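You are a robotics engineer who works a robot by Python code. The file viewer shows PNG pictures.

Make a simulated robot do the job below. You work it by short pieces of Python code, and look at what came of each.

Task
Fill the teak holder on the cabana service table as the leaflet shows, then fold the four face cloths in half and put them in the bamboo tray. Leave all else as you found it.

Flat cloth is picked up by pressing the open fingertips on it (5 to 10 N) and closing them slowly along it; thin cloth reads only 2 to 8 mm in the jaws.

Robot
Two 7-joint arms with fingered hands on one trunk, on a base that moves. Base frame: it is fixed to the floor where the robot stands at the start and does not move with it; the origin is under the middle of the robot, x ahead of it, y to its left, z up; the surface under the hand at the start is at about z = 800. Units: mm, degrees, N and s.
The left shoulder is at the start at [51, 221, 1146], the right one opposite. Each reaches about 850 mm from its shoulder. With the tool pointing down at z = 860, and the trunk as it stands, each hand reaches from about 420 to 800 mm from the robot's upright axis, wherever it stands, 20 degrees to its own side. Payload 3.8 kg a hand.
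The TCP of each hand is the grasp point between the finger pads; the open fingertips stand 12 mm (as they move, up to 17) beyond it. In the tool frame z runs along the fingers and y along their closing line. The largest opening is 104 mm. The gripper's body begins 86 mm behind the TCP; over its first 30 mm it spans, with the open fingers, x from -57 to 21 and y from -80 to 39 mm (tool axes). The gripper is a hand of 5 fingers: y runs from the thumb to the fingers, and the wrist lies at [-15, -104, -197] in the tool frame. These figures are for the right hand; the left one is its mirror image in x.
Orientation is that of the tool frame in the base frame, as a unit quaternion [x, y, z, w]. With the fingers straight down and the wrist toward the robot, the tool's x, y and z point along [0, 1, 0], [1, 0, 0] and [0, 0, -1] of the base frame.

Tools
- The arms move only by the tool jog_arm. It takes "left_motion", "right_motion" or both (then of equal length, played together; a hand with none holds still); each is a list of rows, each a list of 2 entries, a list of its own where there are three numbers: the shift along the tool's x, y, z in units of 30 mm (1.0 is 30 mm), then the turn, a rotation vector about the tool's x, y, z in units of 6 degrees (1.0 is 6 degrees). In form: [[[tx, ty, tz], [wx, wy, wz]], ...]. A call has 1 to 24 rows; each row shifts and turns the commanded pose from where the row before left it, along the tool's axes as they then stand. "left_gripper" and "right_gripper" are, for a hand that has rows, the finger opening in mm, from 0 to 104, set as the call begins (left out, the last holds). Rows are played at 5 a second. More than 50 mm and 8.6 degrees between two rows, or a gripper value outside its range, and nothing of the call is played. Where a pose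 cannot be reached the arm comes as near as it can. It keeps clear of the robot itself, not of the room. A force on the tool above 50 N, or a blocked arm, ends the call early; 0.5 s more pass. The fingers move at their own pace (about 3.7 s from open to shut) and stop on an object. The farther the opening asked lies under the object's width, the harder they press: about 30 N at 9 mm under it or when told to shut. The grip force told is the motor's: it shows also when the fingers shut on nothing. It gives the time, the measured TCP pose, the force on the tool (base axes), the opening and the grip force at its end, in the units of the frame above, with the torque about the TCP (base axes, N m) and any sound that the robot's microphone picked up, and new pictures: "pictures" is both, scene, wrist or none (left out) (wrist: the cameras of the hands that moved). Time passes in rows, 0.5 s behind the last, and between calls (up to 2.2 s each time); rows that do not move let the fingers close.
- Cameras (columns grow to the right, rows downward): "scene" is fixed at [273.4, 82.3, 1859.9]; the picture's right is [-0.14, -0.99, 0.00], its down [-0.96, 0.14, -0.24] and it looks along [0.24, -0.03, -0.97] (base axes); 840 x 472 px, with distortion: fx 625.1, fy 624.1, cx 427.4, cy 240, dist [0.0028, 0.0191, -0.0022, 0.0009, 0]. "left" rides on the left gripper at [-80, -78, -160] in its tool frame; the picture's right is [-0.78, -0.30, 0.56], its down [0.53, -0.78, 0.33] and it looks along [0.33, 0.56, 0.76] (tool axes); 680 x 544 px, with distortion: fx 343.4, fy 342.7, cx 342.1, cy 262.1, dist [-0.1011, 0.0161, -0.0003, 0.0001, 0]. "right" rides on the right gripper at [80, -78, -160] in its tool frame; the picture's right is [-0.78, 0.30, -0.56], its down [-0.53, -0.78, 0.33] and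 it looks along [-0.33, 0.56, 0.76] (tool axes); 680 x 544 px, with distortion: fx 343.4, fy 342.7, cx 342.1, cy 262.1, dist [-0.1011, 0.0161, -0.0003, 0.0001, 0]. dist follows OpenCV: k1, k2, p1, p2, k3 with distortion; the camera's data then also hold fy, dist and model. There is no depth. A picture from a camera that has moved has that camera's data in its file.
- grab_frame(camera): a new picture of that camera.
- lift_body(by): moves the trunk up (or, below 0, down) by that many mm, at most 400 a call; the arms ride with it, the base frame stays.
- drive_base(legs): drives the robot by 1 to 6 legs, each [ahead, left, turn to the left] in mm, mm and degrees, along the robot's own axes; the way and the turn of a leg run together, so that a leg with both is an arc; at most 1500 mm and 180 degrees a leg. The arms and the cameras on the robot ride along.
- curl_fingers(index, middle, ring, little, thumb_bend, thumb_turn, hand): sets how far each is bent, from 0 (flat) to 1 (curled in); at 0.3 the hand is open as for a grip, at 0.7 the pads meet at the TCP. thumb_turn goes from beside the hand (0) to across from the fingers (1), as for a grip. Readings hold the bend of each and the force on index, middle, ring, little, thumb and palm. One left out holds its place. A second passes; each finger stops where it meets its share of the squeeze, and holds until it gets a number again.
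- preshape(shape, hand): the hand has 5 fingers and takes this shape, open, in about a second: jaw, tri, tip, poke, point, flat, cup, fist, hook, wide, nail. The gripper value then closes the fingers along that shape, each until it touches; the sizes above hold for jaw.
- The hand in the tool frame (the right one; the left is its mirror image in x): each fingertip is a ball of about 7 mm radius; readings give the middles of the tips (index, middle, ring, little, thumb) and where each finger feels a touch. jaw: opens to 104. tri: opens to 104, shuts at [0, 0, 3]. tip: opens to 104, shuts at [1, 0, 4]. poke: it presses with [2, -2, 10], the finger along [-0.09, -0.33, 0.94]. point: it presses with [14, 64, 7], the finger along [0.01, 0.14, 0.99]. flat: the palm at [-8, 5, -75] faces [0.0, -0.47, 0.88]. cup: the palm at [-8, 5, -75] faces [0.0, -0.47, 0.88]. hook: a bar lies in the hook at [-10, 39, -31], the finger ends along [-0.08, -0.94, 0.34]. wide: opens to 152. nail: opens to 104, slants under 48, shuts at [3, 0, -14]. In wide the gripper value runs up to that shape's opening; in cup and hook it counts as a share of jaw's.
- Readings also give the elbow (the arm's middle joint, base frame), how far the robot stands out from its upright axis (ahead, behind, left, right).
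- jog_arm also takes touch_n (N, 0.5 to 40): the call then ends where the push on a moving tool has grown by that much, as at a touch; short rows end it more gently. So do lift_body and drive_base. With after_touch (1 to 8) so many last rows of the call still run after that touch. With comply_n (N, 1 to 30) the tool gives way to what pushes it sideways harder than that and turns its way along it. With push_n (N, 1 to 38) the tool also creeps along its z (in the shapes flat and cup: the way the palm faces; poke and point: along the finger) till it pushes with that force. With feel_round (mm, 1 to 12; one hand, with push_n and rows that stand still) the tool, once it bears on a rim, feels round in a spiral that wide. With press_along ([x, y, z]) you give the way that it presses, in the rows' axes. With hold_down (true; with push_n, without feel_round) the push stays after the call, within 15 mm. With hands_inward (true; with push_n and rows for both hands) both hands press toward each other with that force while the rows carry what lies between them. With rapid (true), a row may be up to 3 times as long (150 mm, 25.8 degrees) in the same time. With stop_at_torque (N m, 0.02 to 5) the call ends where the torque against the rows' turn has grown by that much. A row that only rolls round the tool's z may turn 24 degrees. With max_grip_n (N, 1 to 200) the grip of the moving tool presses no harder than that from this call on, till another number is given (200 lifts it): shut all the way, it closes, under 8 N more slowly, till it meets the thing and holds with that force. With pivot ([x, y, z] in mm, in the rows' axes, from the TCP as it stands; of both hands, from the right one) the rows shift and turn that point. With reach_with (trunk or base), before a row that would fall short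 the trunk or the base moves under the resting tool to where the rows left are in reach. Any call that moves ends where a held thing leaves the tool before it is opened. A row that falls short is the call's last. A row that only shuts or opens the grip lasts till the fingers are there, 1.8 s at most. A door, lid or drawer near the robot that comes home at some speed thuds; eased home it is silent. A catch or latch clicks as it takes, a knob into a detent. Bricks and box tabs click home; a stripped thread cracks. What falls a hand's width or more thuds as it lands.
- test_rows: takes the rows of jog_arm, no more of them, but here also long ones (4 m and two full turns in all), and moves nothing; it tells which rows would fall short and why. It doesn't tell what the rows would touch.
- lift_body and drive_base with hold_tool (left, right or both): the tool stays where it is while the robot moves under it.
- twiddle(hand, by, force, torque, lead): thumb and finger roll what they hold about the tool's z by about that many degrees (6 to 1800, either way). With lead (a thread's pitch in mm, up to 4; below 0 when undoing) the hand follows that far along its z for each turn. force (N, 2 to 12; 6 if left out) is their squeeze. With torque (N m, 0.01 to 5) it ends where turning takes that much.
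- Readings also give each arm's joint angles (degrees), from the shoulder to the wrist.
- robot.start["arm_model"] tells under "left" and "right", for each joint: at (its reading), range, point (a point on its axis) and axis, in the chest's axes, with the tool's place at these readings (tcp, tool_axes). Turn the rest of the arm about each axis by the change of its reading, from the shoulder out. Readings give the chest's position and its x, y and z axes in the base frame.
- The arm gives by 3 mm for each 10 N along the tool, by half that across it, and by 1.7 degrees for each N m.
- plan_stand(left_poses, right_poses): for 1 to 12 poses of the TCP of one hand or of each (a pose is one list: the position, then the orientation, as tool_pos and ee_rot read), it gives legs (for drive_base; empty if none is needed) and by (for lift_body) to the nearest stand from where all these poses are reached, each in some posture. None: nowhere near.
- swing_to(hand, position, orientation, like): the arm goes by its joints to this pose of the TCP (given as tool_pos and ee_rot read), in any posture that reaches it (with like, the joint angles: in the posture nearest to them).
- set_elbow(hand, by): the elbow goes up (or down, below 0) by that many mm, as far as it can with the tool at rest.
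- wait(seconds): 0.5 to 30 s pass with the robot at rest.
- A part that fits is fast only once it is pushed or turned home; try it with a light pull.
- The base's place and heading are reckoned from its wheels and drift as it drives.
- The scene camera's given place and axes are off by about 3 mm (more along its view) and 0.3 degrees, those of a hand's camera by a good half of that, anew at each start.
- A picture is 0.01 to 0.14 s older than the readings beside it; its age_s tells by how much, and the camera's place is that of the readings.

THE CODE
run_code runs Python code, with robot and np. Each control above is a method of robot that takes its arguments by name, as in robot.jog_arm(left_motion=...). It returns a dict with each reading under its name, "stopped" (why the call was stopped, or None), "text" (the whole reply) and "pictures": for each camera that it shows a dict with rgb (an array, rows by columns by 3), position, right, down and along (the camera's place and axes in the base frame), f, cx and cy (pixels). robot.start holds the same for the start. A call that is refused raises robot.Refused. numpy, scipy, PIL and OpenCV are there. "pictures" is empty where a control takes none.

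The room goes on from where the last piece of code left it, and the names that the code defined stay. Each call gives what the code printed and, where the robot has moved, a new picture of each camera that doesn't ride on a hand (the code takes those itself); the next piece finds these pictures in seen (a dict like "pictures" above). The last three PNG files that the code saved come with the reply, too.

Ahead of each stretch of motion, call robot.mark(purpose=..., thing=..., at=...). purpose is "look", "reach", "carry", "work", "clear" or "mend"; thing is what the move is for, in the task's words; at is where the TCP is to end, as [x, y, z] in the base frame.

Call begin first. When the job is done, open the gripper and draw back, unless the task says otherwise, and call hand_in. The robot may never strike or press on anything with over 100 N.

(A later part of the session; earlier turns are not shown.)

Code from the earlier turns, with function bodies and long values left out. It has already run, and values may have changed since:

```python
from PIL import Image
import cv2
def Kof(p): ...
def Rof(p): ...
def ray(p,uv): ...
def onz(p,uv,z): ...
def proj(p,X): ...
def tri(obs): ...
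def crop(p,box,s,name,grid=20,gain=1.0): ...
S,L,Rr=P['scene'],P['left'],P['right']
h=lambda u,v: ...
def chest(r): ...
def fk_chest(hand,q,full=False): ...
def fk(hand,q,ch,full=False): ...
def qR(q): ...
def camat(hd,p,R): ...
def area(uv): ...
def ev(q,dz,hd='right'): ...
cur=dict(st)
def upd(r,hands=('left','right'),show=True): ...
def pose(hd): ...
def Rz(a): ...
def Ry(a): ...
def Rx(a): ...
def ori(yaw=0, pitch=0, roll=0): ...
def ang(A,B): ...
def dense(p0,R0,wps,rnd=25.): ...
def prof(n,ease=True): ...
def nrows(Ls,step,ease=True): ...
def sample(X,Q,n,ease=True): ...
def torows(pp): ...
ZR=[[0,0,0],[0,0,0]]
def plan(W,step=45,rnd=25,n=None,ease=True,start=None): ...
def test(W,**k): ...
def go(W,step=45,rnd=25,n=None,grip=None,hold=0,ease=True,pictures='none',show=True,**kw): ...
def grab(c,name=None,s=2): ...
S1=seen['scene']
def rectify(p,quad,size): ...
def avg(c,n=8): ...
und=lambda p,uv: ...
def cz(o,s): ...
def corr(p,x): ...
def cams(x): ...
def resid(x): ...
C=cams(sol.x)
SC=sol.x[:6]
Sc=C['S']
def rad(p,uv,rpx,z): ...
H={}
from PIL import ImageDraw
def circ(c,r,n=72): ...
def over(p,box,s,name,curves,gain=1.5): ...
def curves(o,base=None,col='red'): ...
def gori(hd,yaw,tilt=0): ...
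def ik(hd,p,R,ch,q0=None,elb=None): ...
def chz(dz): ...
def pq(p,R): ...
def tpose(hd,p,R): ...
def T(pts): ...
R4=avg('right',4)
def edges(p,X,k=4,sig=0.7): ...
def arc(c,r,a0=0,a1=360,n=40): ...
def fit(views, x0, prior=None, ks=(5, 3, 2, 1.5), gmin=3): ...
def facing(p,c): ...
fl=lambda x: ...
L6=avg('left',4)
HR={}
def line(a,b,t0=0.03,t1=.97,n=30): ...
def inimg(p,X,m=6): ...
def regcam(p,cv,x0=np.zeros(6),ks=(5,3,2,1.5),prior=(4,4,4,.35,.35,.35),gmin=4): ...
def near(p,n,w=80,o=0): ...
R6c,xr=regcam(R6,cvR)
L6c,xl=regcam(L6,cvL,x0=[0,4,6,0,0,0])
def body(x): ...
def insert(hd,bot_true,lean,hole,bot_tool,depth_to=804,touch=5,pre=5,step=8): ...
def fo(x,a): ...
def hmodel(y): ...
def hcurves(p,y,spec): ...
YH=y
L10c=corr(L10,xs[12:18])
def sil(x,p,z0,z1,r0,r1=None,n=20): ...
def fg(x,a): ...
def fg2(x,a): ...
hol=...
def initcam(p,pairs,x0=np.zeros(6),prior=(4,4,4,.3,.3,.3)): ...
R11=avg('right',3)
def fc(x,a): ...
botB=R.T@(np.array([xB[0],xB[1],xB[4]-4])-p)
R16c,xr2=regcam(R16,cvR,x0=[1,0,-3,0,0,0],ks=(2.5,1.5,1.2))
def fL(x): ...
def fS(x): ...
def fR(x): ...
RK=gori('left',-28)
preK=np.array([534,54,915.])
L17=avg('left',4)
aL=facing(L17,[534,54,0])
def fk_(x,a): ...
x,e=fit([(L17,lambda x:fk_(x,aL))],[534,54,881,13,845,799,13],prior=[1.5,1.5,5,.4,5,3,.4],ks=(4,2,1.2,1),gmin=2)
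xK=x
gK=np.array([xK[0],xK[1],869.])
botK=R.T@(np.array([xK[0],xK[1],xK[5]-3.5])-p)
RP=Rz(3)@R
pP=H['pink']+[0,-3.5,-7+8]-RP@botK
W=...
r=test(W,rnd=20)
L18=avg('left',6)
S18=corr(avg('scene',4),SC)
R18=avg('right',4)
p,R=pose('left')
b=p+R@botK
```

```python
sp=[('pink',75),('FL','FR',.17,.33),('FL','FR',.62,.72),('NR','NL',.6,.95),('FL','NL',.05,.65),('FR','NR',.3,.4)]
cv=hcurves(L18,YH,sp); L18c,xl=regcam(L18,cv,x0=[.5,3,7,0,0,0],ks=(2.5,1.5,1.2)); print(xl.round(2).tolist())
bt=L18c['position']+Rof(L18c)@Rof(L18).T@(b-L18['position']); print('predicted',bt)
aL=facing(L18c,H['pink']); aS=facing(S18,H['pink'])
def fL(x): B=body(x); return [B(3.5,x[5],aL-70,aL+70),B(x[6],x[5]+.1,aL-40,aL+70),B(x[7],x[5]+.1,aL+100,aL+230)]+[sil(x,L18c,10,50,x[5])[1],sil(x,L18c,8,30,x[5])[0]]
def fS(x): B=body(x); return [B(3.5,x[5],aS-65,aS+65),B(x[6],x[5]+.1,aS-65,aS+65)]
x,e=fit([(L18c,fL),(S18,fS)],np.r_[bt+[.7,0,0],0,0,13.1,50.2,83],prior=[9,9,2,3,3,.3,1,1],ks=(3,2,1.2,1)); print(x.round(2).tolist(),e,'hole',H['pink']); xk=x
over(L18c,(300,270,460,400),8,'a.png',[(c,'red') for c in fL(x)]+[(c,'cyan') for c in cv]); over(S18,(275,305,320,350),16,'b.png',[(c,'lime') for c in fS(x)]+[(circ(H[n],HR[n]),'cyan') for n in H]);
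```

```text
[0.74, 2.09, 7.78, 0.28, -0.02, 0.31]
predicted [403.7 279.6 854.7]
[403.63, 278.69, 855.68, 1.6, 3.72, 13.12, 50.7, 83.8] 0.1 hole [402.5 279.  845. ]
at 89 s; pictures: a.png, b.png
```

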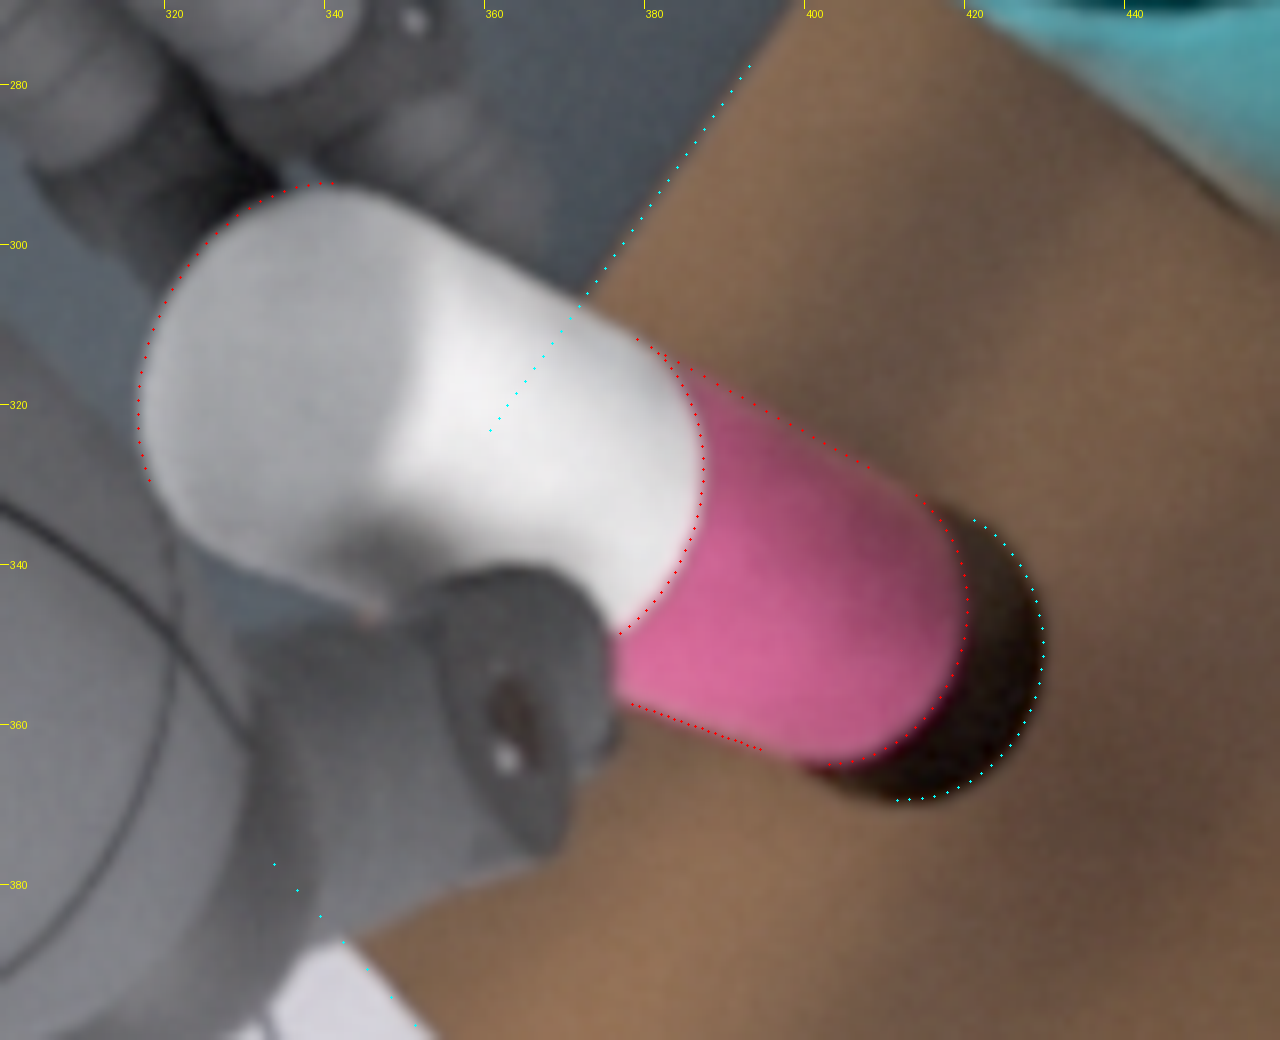

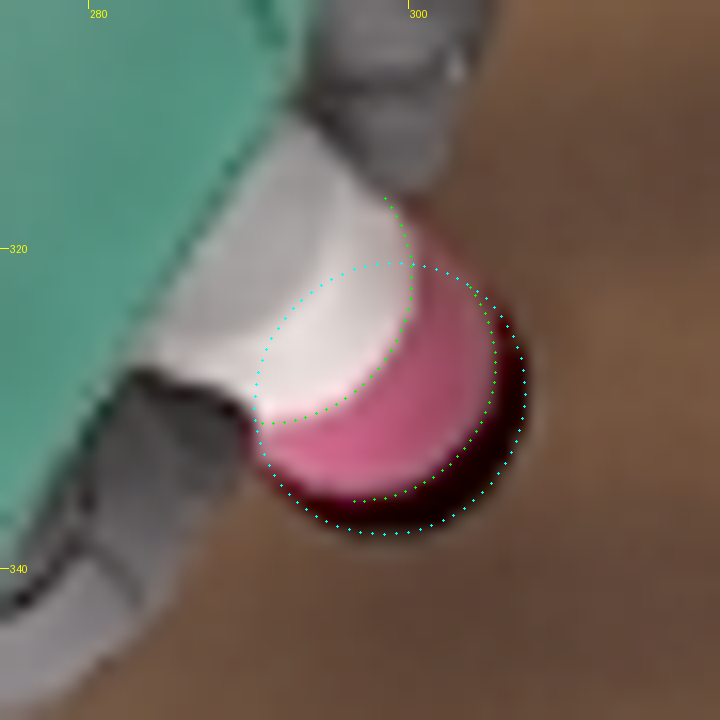

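```python
r=insert('left',xk[:3],(1.6,3.6),H['pink'],botK,depth_to=806,touch=3,pre=6)
crop(avg('left',2),(250,180,560,470),4,'a.png',gain=1.5)
```

```text
t 92.0 stopped: stopped in row 8 (left hand): the force on the tool changed by as much as was asked; the commanded pose now lies on the row's line, as far along as the tool got | base [-1.9, 1.9, 0.2] chest [-14.9, 0.1, 1248.5]
  left {'tool_pos': [399.3, 277.5, 878.4], 'contact_force': [0.2, 0.0, -0.3], 'moment': [0.0, 0.04, -0.01], 'opening': 18.9, 'finger_force': 11.7, 'finger forces': [6.3, 4.7, 0.0, 0.0, 10.2, 0.0], 'joint angles': [-17.5, 71.7, -5.5, 123.4, 50.9, -38.1, 14.3]}
foot now at z 814.8 aim [398.4 277.2 869.6] | t: 92.0
left_tool_pos: [399.3, 277.5, 878.4]
left_ee_rot: [0.843, 0.536, 0.019, 0.03]
left_contact_force: [0.2, 0.0, -0.3]
left_moment: [0.0, 0.04, -0.01]
left_opening: 18.9
left_finger_force: 11.7
left_shape: tri
left_bend: [0.63, 0.63, 1.0, 1.0, 0.63, 1.0]
left_finger forces: [6.3, 4.7, 0.0, 0.0,
at 92 s; pictures: scene, a.png
```

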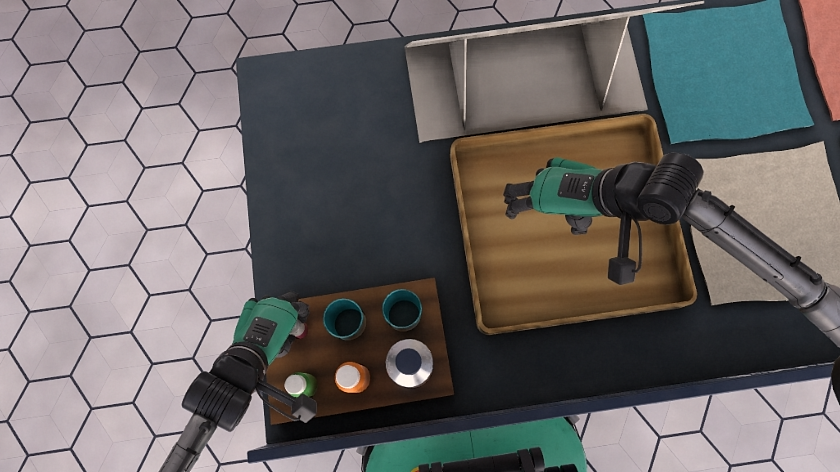

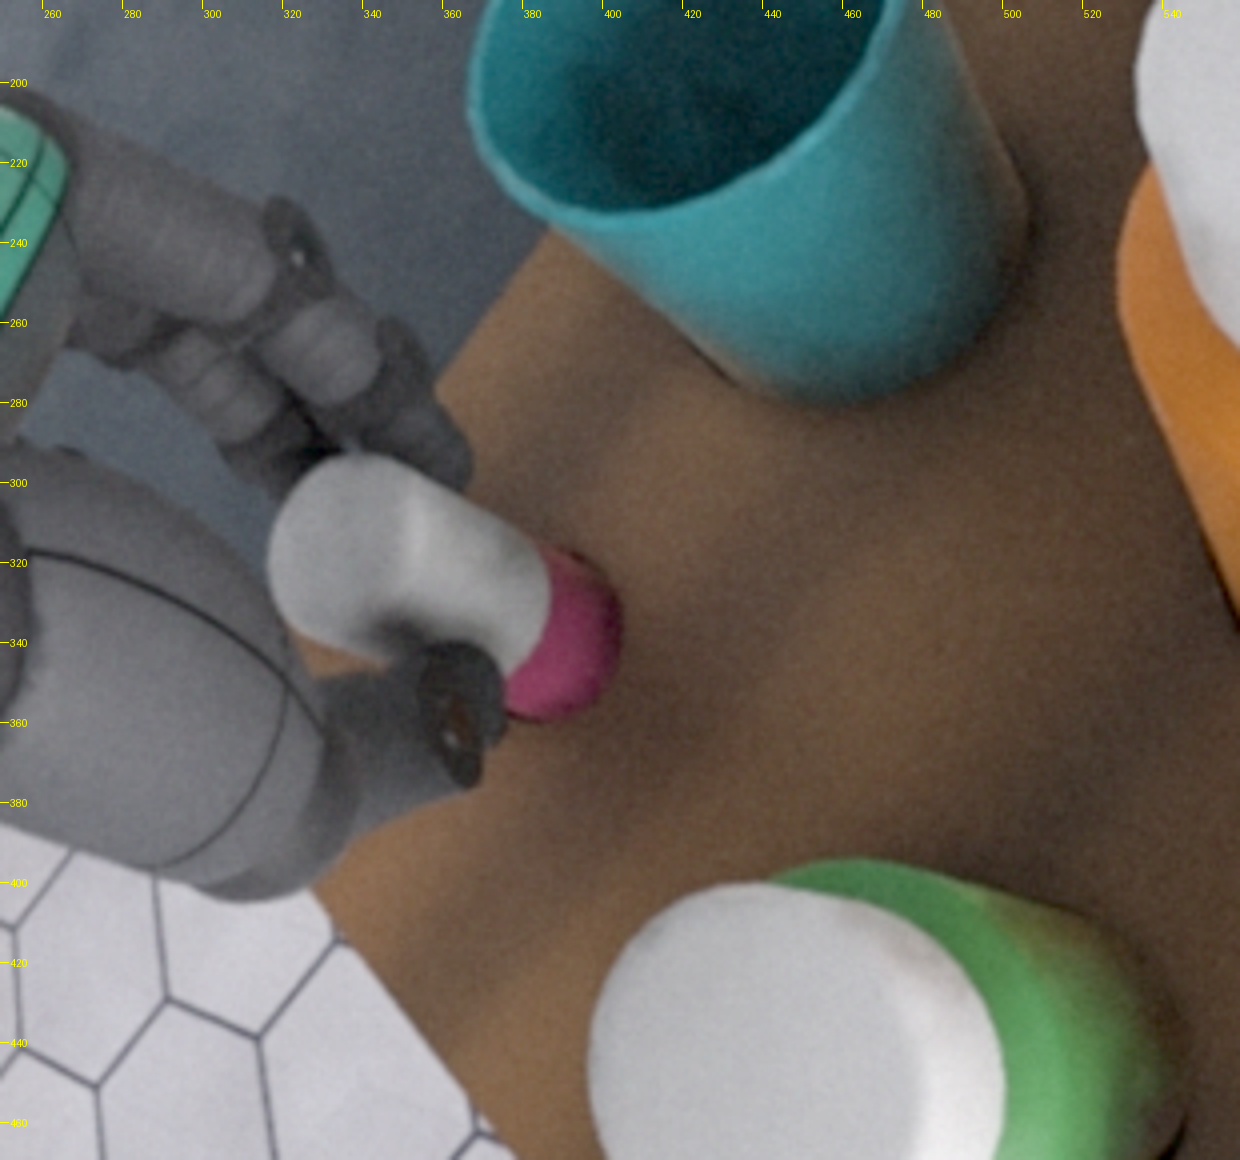

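```python
R2c=C['R2']
def topview(p,xr,yr,z,s=1.5):
    xs=np.arange(xr[1],xr[0],-1/s); ys=np.arange(yr[1],yr[0],-1/s); Y,X=np.meshgrid(ys,xs)
    Pw=np.stack([X,Y,0*X+z],-1).reshape(-1,3); Xc=(Pw-p['position'])@Rof(p)
    xn=Xc[:,0]/Xc[:,2]; yn=Xc[:,1]/Xc[:,2]; r2=xn**2+yn**2; k1,k2,p1,p2,k3=p['dist']; f=1+k1*r2+k2*r2**2
    u=(xn*f+2*p1*xn*yn+p2*(r2+2*xn**2))*p['f']+p['cx']; v=(yn*f+p1*(r2+2*yn**2)+2*p2*xn*yn)*p['fy']+p['cy']; u[(Xc[:,2]<10)|(r2>4)]=-100
    im=Image.fromarray(cv2.remap(p['rgb'],u.reshape(X.shape).astype(np.float32),v.reshape(X.shape).astype(np.float32),cv2.INTER_CUBIC)); d=ImageDraw.Draw(im)
    for x in range(int(np.ceil(xr[0]/50)*50),int(xr[1]),50): d.line([(0,(xr[1]-x)*s),(10,(xr[1]-x)*s)],fill='yellow'); d.text((12,(xr[1]-x)*s-5),str(x),fill='yellow')
    for y in range(int(np.ceil(yr[0]/50)*50),int(yr[1]),50): d.line([((yr[1]-y)*s,0),((yr[1]-y)*s,10)],fill='yellow'); d.text(((yr[1]-y)*s-10,12),str(y),fill='yellow')
    return im
topview(R2c,(200,960),(-1080,-380),804).save('a.png')
topview(Sc,(200,960),(-800,60),804).save('b.png')
# tray rim height from scene + left camera (L6c) / right camera
print('rim far-left',tri([(Sc,(454.5,141.5)),(L6c,h(432,287)),(C['R1'],h(497,637))]))
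print('rim far-right',tri([(Sc,(651,115.5)),(L6c,h(735,240))]))
print('rim near-left',tri([(Sc,(484,332)),(corr(R4,xr),h(640,565))]))
print('floor far-right',tri([(Sc,(640,131)),(L6c,h(727,268))]))
print('knee',tri([(corr(R4,xr),h(165,240)),(L6c,h(1080,862))]))
for nm,uv in dict(basefront=(475,417),baseR=(585,450),baseL=(365,468)).items(): print(nm,onz(Sc,uv,250),onz(Sc,uv,150))
print('legs',onz(L10c,h(1215,755),0),onz(L10c,h(805,690),0))
Image.fromarray(R11['rgb']).resize((1360,1088)).save('c.png')
```

```text
rim far-left (array([687. , -16.9, 846.3]), [2.3, 0.3, 2.6])
rim far-right (array([ 689.8, -365.3,  845.4]), [2.1, 2.1])
rim near-left (array([356.5, -16.4, 858.7]), [1.5, 1.5])
floor far-right (array([ 673.3, -348.7,  823.6]), [3.1, 3.1])
knee (array([166.4,  11.2, 937.8]), [16.9, 16.9])
basefront [201.2 -19.4 250. ] [196.7 -25.7 150. ]
baseR [  86.8 -273.2  250. ] [  75.2 -295.4  150. ]
baseL [120.  264.9 250. ] [110.5 276.2 150. ]
legs [263.1 338.9   0. ] [890.9 331.7   0. ]
at 92 s; pictures: a.png, b.png, c.png
```

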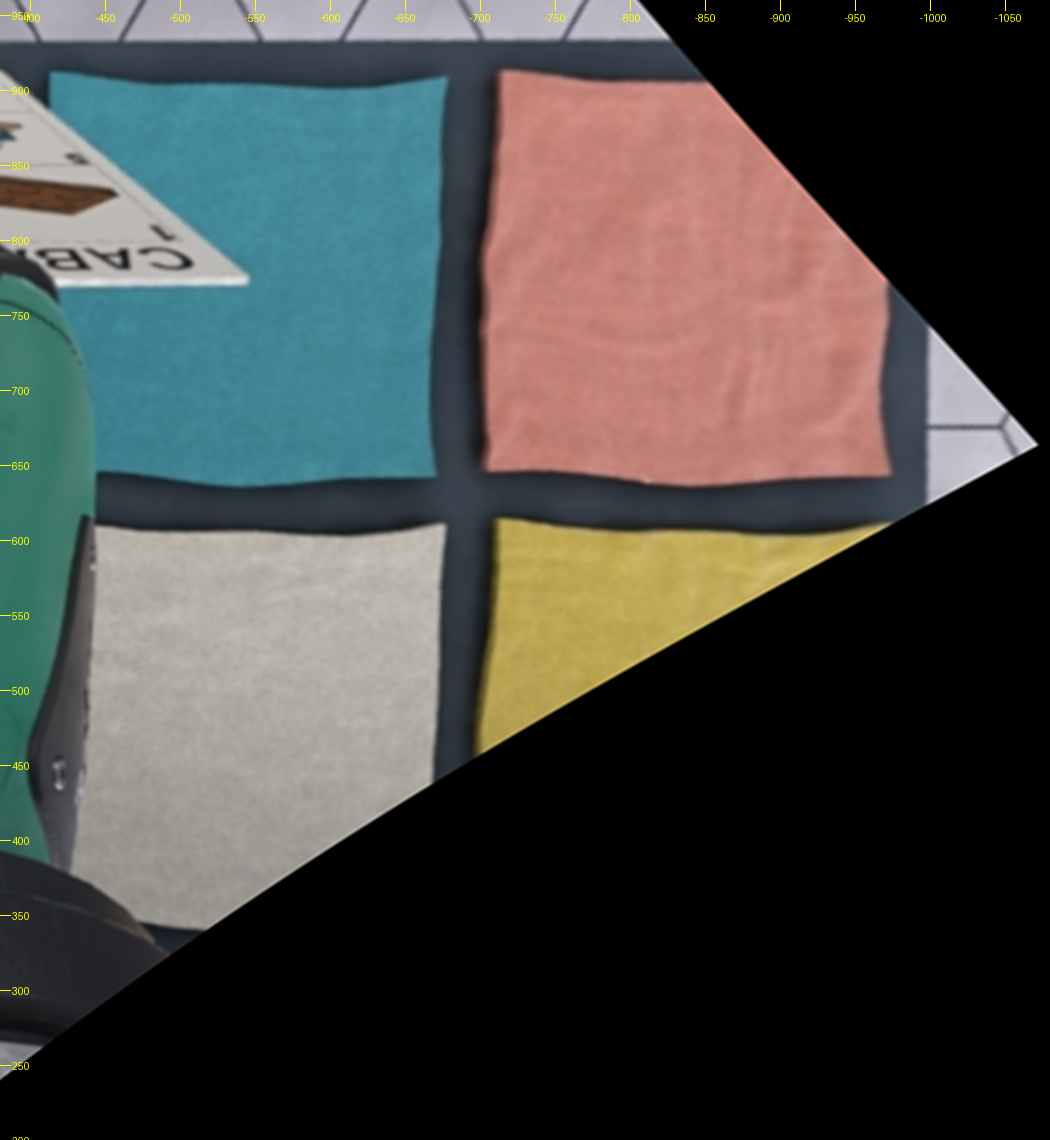

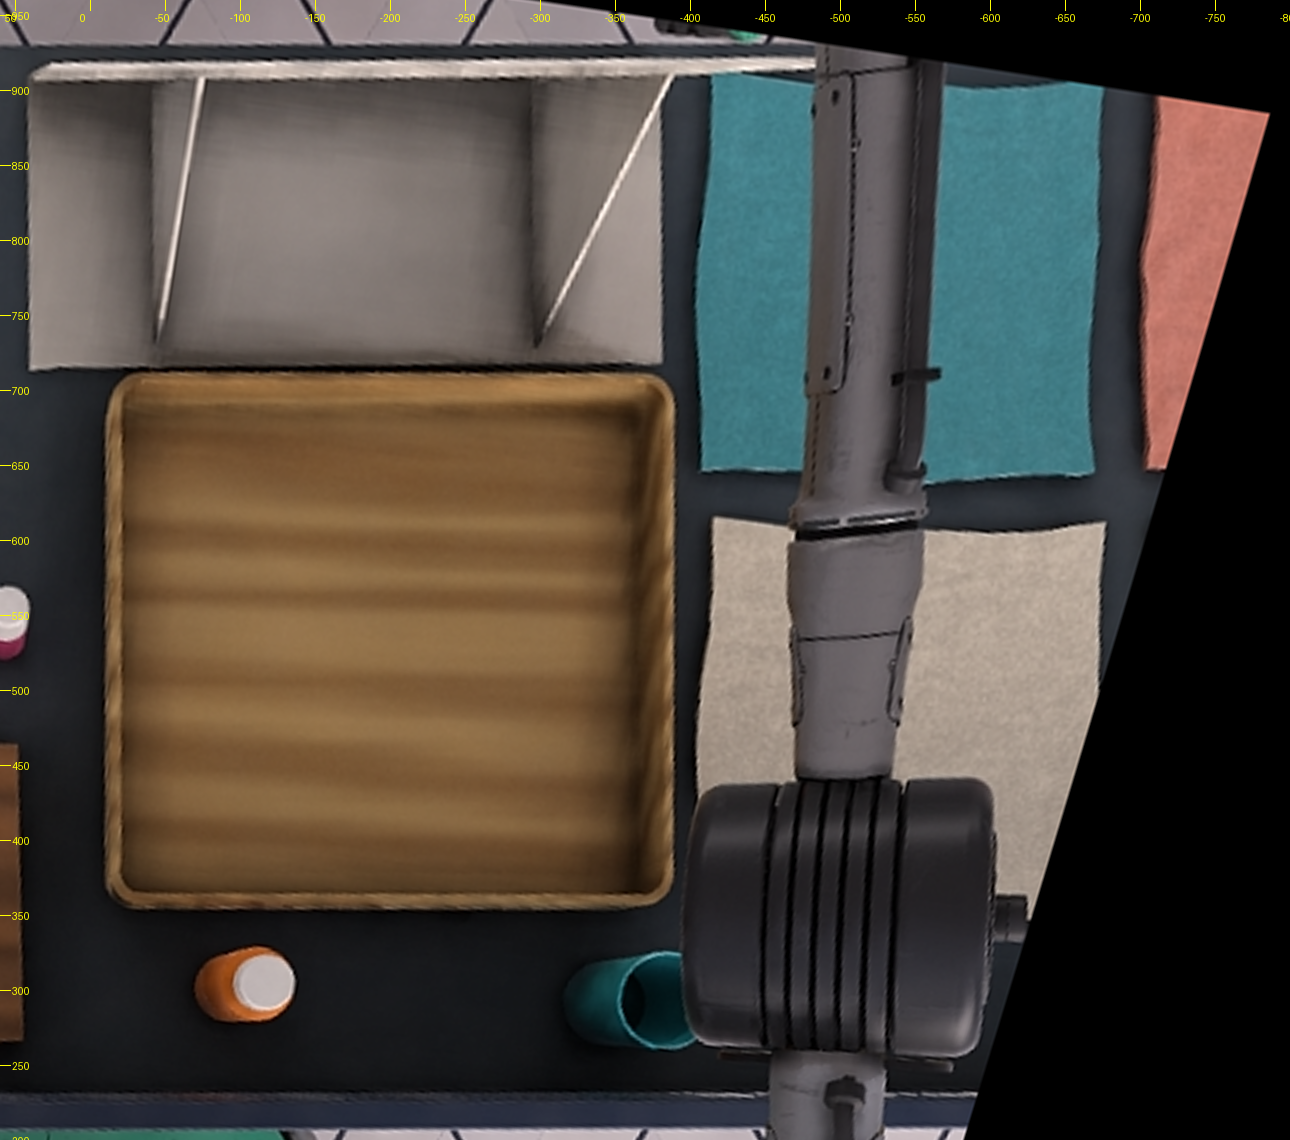

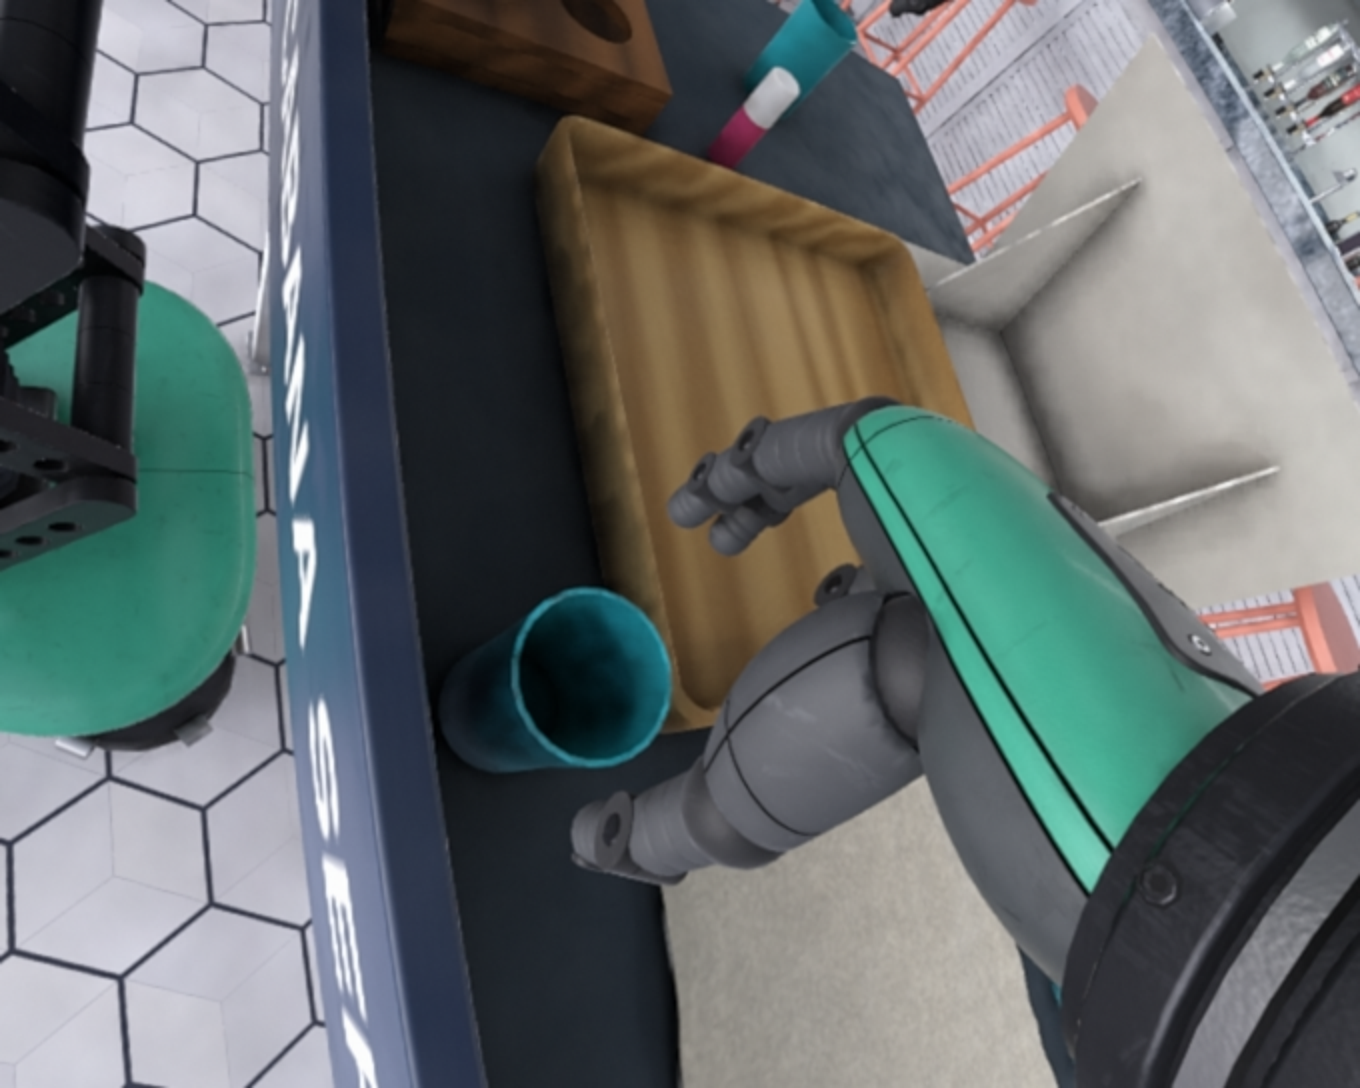

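```python
def xz(obs):
    A=[];b=[]
    for p,uv in obs:
        o,d=ray(p,uv); n=np.array([d[2],-d[0]]); n/=np.linalg.norm(n); A.append(n); b.append(n@o[[0,2]])
    return np.linalg.lstsq(np.array(A),np.array(b),rcond=None)[0]
print('upper bar centre',xz([(R4,h(140,255)),(L6,h(1075,880))]))
for z in (750,800,850,900): print(z,'dz0 front',onz(Sc,h(1000,897),z),'dz96',onz(Sc,(485,463),z),'low bar',onz(Sc,h(990,878),z-250),onz(Sc,(485,449),z-250))
i1=crop(S,(340,400,620,472),5,None,gain=2); i2=crop(seen['scene'],(340,400,620,472),5,None,gain=2); i3=crop(S1,(340,400,620,472),5,None,gain=2)
im=Image.new('RGB',(1400,1080)); [im.paste(i,(0,360*k)) for k,i in enumerate((i1,i2,i3))]; im.save('a.png')
def box(x0,x1,y0,y1,z): c=[[x0,y0,z],[x0,y1,z],[x1,y1,z],[x1,y0,z]]; return [line(c[i],c[(i+1)%4],0,1,50) for i in range(4)]
tr=[(c,'cyan') for c in box(350,694,-7,-370,850)]+[(c,'lime') for c in box(359,685,-16,-361,850)]+[(c,'red') for c in box(362,682,-19,-358,810)]
over(corr(R11,np.array([1,0,-4,0,0,0])),(240,30,520,390),3.5,'b.png',tr); over(L6c,(190,100,500,300),4.5,'c.png',tr);
```

```text
upper bar centre [103.1 783.6]
750 dz0 front [167.4 -20.7 750. ] dz96 [147.5   7.8 750. ] low bar [163.5 -37.1 500. ] [146.3 -13.7 500. ]
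800 dz0 front [172.1 -16.  800. ] dz96 [153.1  11.2 800. ] low bar [167.6 -32.6 550. ] [151.  -10.2 550. ]
850 dz0 front [176.9 -11.3 850. ] dz96 [158.8  14.6 850. ] low bar [171.6 -28.2 600. ] [155.6  -6.6 600. ]
900 dz0 front [181.7  -6.6 900. ] dz96 [164.5  18.  900. ] low bar [175.6 -23.8 650. ] [160.3  -3.  650. ]
at 92 s; pictures: a.png, b.png, c.png
```

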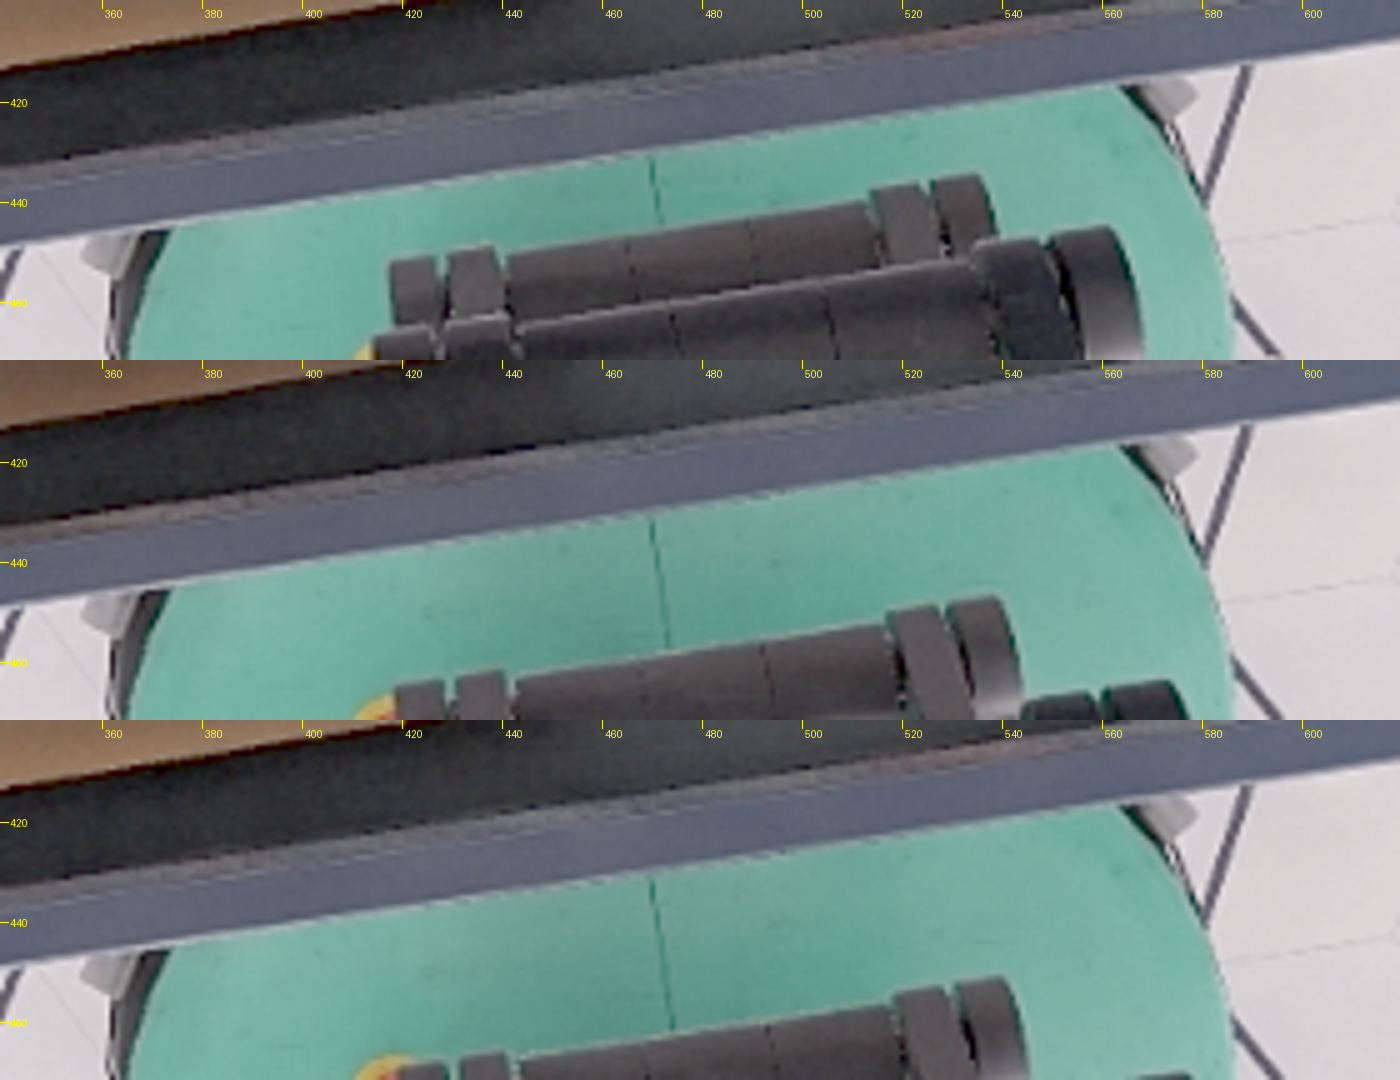

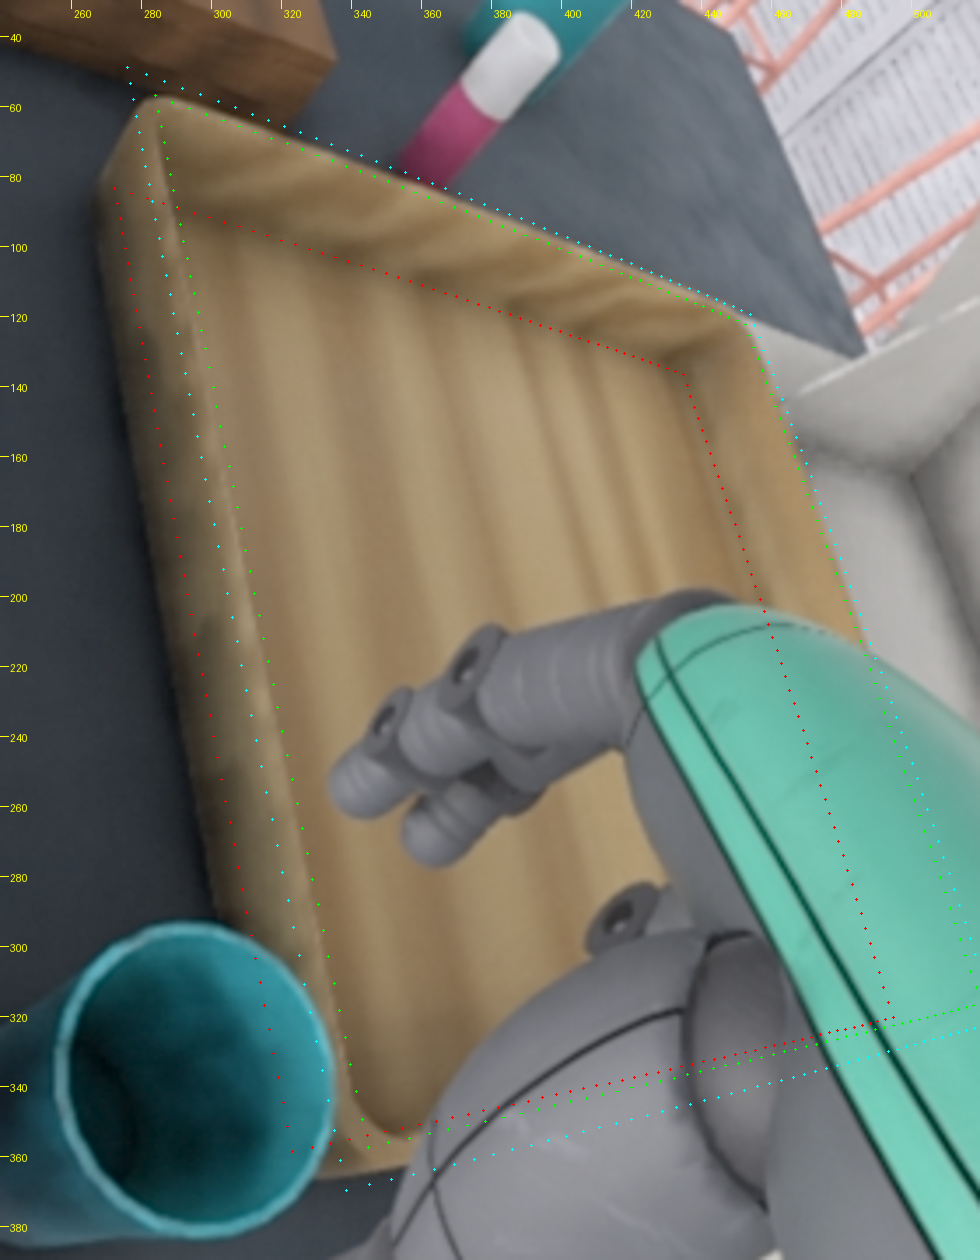

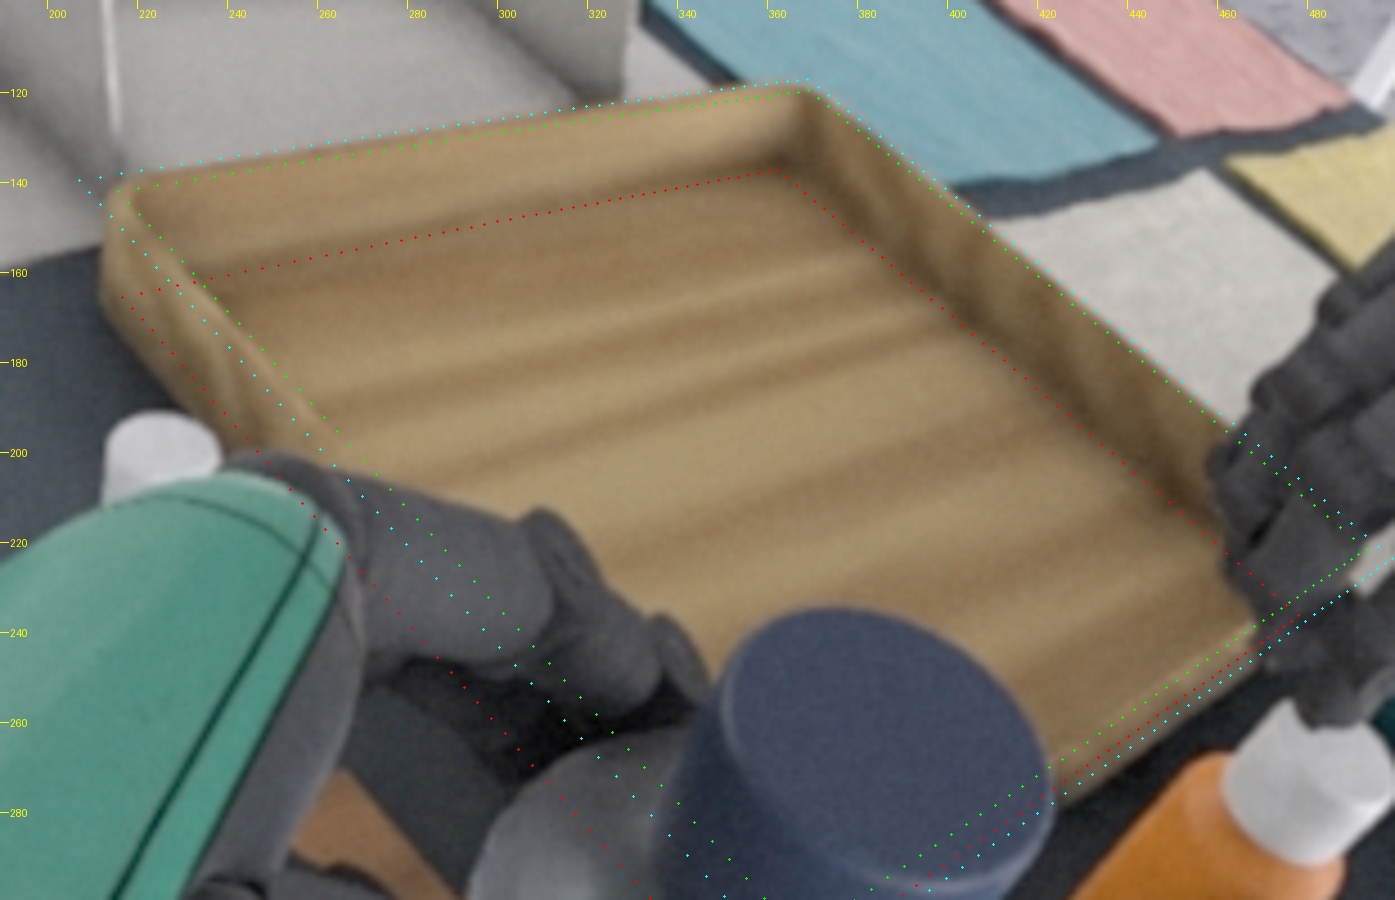

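```python
p,R=pose('left')
YW=12; RLc=gori('left',-YW); RRc=gori('right',YW)
robot.mark(purpose='clear',thing='pink stick',at=(p+[0,0,70]).round().tolist())
upd(robot.jog_arm(left_motion=[ZR]*3,left_gripper=46),['left'])
W={'left':[(p+[0,0,30],R),(p+[25,-4,75],RLc),(np.array([490,170,965.]),RLc),(np.array([490,30,940.]),RLc),(np.array([477,-66,900.]),RLc)],'right':[(np.array([485,-250,940.]),gori('right',30)),(np.array([475,-278,910.]),RRc)]}
r=test(W,rnd=30); assert 'every row' in r['text']
robot.mark(purpose='reach',thing='beige face cloth',at=[477,-436,810])
r=go(W,rnd=30,grip={'left':52,'right':52}); print(cur['left_elbow'],cur['right_elbow'],cur['stands out'])
Sh=corr(avg('scene',3),SC); crop(Sh,(240,260,480,440),5,'a.png',gain=1.4)
```

```text
t 94.0 stopped: None | base [-2.0, 1.9, 0.2] chest [-15.4, -0.1, 1248.6]
  left {'tool_pos': [399.1, 277.5, 878.2], 'contact_force': [0.1, -0.1, 0.4], 'moment': [0.03, 0.03, 0.0], 'opening': 46.2, 'finger_force': 0.0, 'finger forces': [0.0, 0.0, 0.1, 0.0, 0.0, 0.1], 'joint angles': [-17.3, 71.6, -5.7, 123.3, 50.8, -38.1, 14.2]}
13 rows: every row is in reach
left fingertips at the last pose, as now bent (base frame): [[504.0, -80.0, 898.0], [508.0, -63.0, 898.0], [475.0, -40.0, 958.0], [476.0, -29.0, 965.0], [446.0, -59.0, 898.0]]
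right fingertips at the last pose, as now bent (base frame): [[518.0, -260.0, 906.0], [521.0, -277.0, 906.0], [473.0, -304.0, 966.0], [474.0, -315.0, 972.0], [429.0, -288.0, 907.0]]
t 97.0 stopped: None | base [-2.0, 1.9, 0.2] chest [-15.4, -0.1, 1248.6]
  left {'tool_pos': [476.9, -66.2, 901.4], 'contact_force': [-0.2, 0.1, 0.0], 'moment': [-0.01, -0.02, 0.0], 'opening': 51.1, 'finger_force': 0.0, 'finger forces': [0.0, 0.0, 0.1, 0.0, 0.0, 0.1], 'joint angles': [38.5, 8.9, -56.2, 96.8, 8.1, -82.6, 46.6]}
  right {'tool_pos': [474.4, -277.6, 909.9], 'contact_force': [-0.1, -0.2, -0.1], 'moment': [0.04, -0.03, 0.01], 'opening': 51.1, 'finger_force': 0.1, 'finger forces': [0.1, 0.1, 0.0, 0.1, 0.0, 0.1], 'joint angles': [39.6, 72.5, -54.6, 113.9, 49.9, -48.6, 35.3]}
[208.1, 241.9, 1018.9] [105.0, -492.0, 1168.1] [550.0, 360.0, 330.0, 570.0]
at 97 s; pictures: scene, a.png
```

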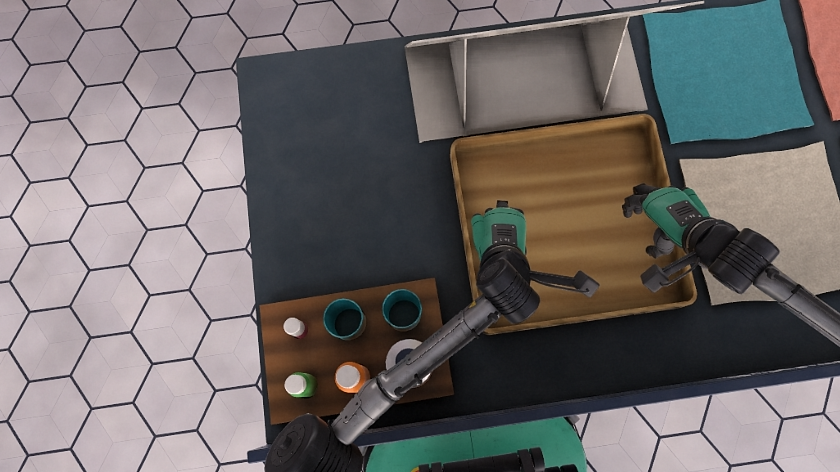

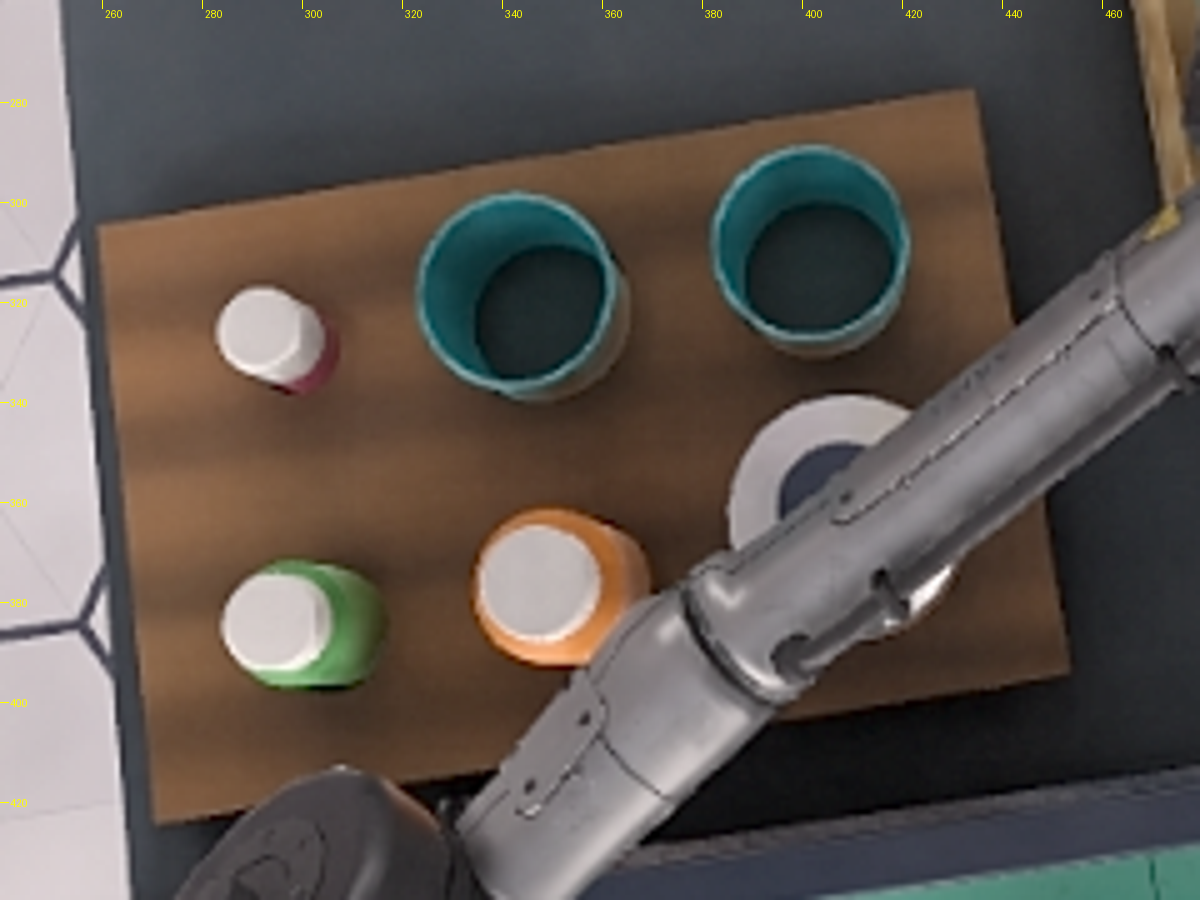

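```python
print(onz(Sc,(308,413),1030))
r=upd(robot.drive_base(legs=[[0,-370,0]])); print(cur['left_elbow'],cur['right_elbow'])
p=r['pictures']['scene']; print(p['position'],p['right'])
L20=avg('left',3); R20=avg('right',3)
topview(L20,(280,720),(-740,-340),799,s=2).save('a.png'); topview(R20,(280,720),(-740,-340),809,s=2).save('b.png')
```

```text
[ 270.7  241.5 1030. ]
t 100.0 stopped: None | base [-2.5, -372.7, 0.2] chest [-17.7, -370.6, 1248.8]
  left {'tool_pos': [474.3, -435.6, 901.8], 'contact_force': [-0.1, 0.0, 0.1], 'moment': [-0.01, -0.01, 0.0], 'opening': 51.1, 'finger_force': 0.1, 'finger forces': [0.0, 0.0, 0.1, 0.1, 0.0, 0.0], 'joint angles': [38.5, 9.0, -56.2, 96.8, 8.1, -82.6, 46.6]}
  right {'tool_pos': [472.4, -647.5, 910.3], 'contact_force': [-0.3, -0.2, 0.0], 'moment': [0.04, -0.05, 0.02], 'opening': 51.1, 'finger_force': 0.1, 'finger forces': [0.1, 0.0, 0.0, 0.0, 0.0, 0.1], 'joint angles': [39.6, 72.5, -54.6, 113.9, 49.9, -48.7, 35.2]}
[205.0, -128.8, 1019.0] [102.9, -863.9, 1167.9]
[ 273.4   82.3 1859.9] [-0.1 -1.   0. ]
at 100 s; pictures: scene, a.png, b.png
```

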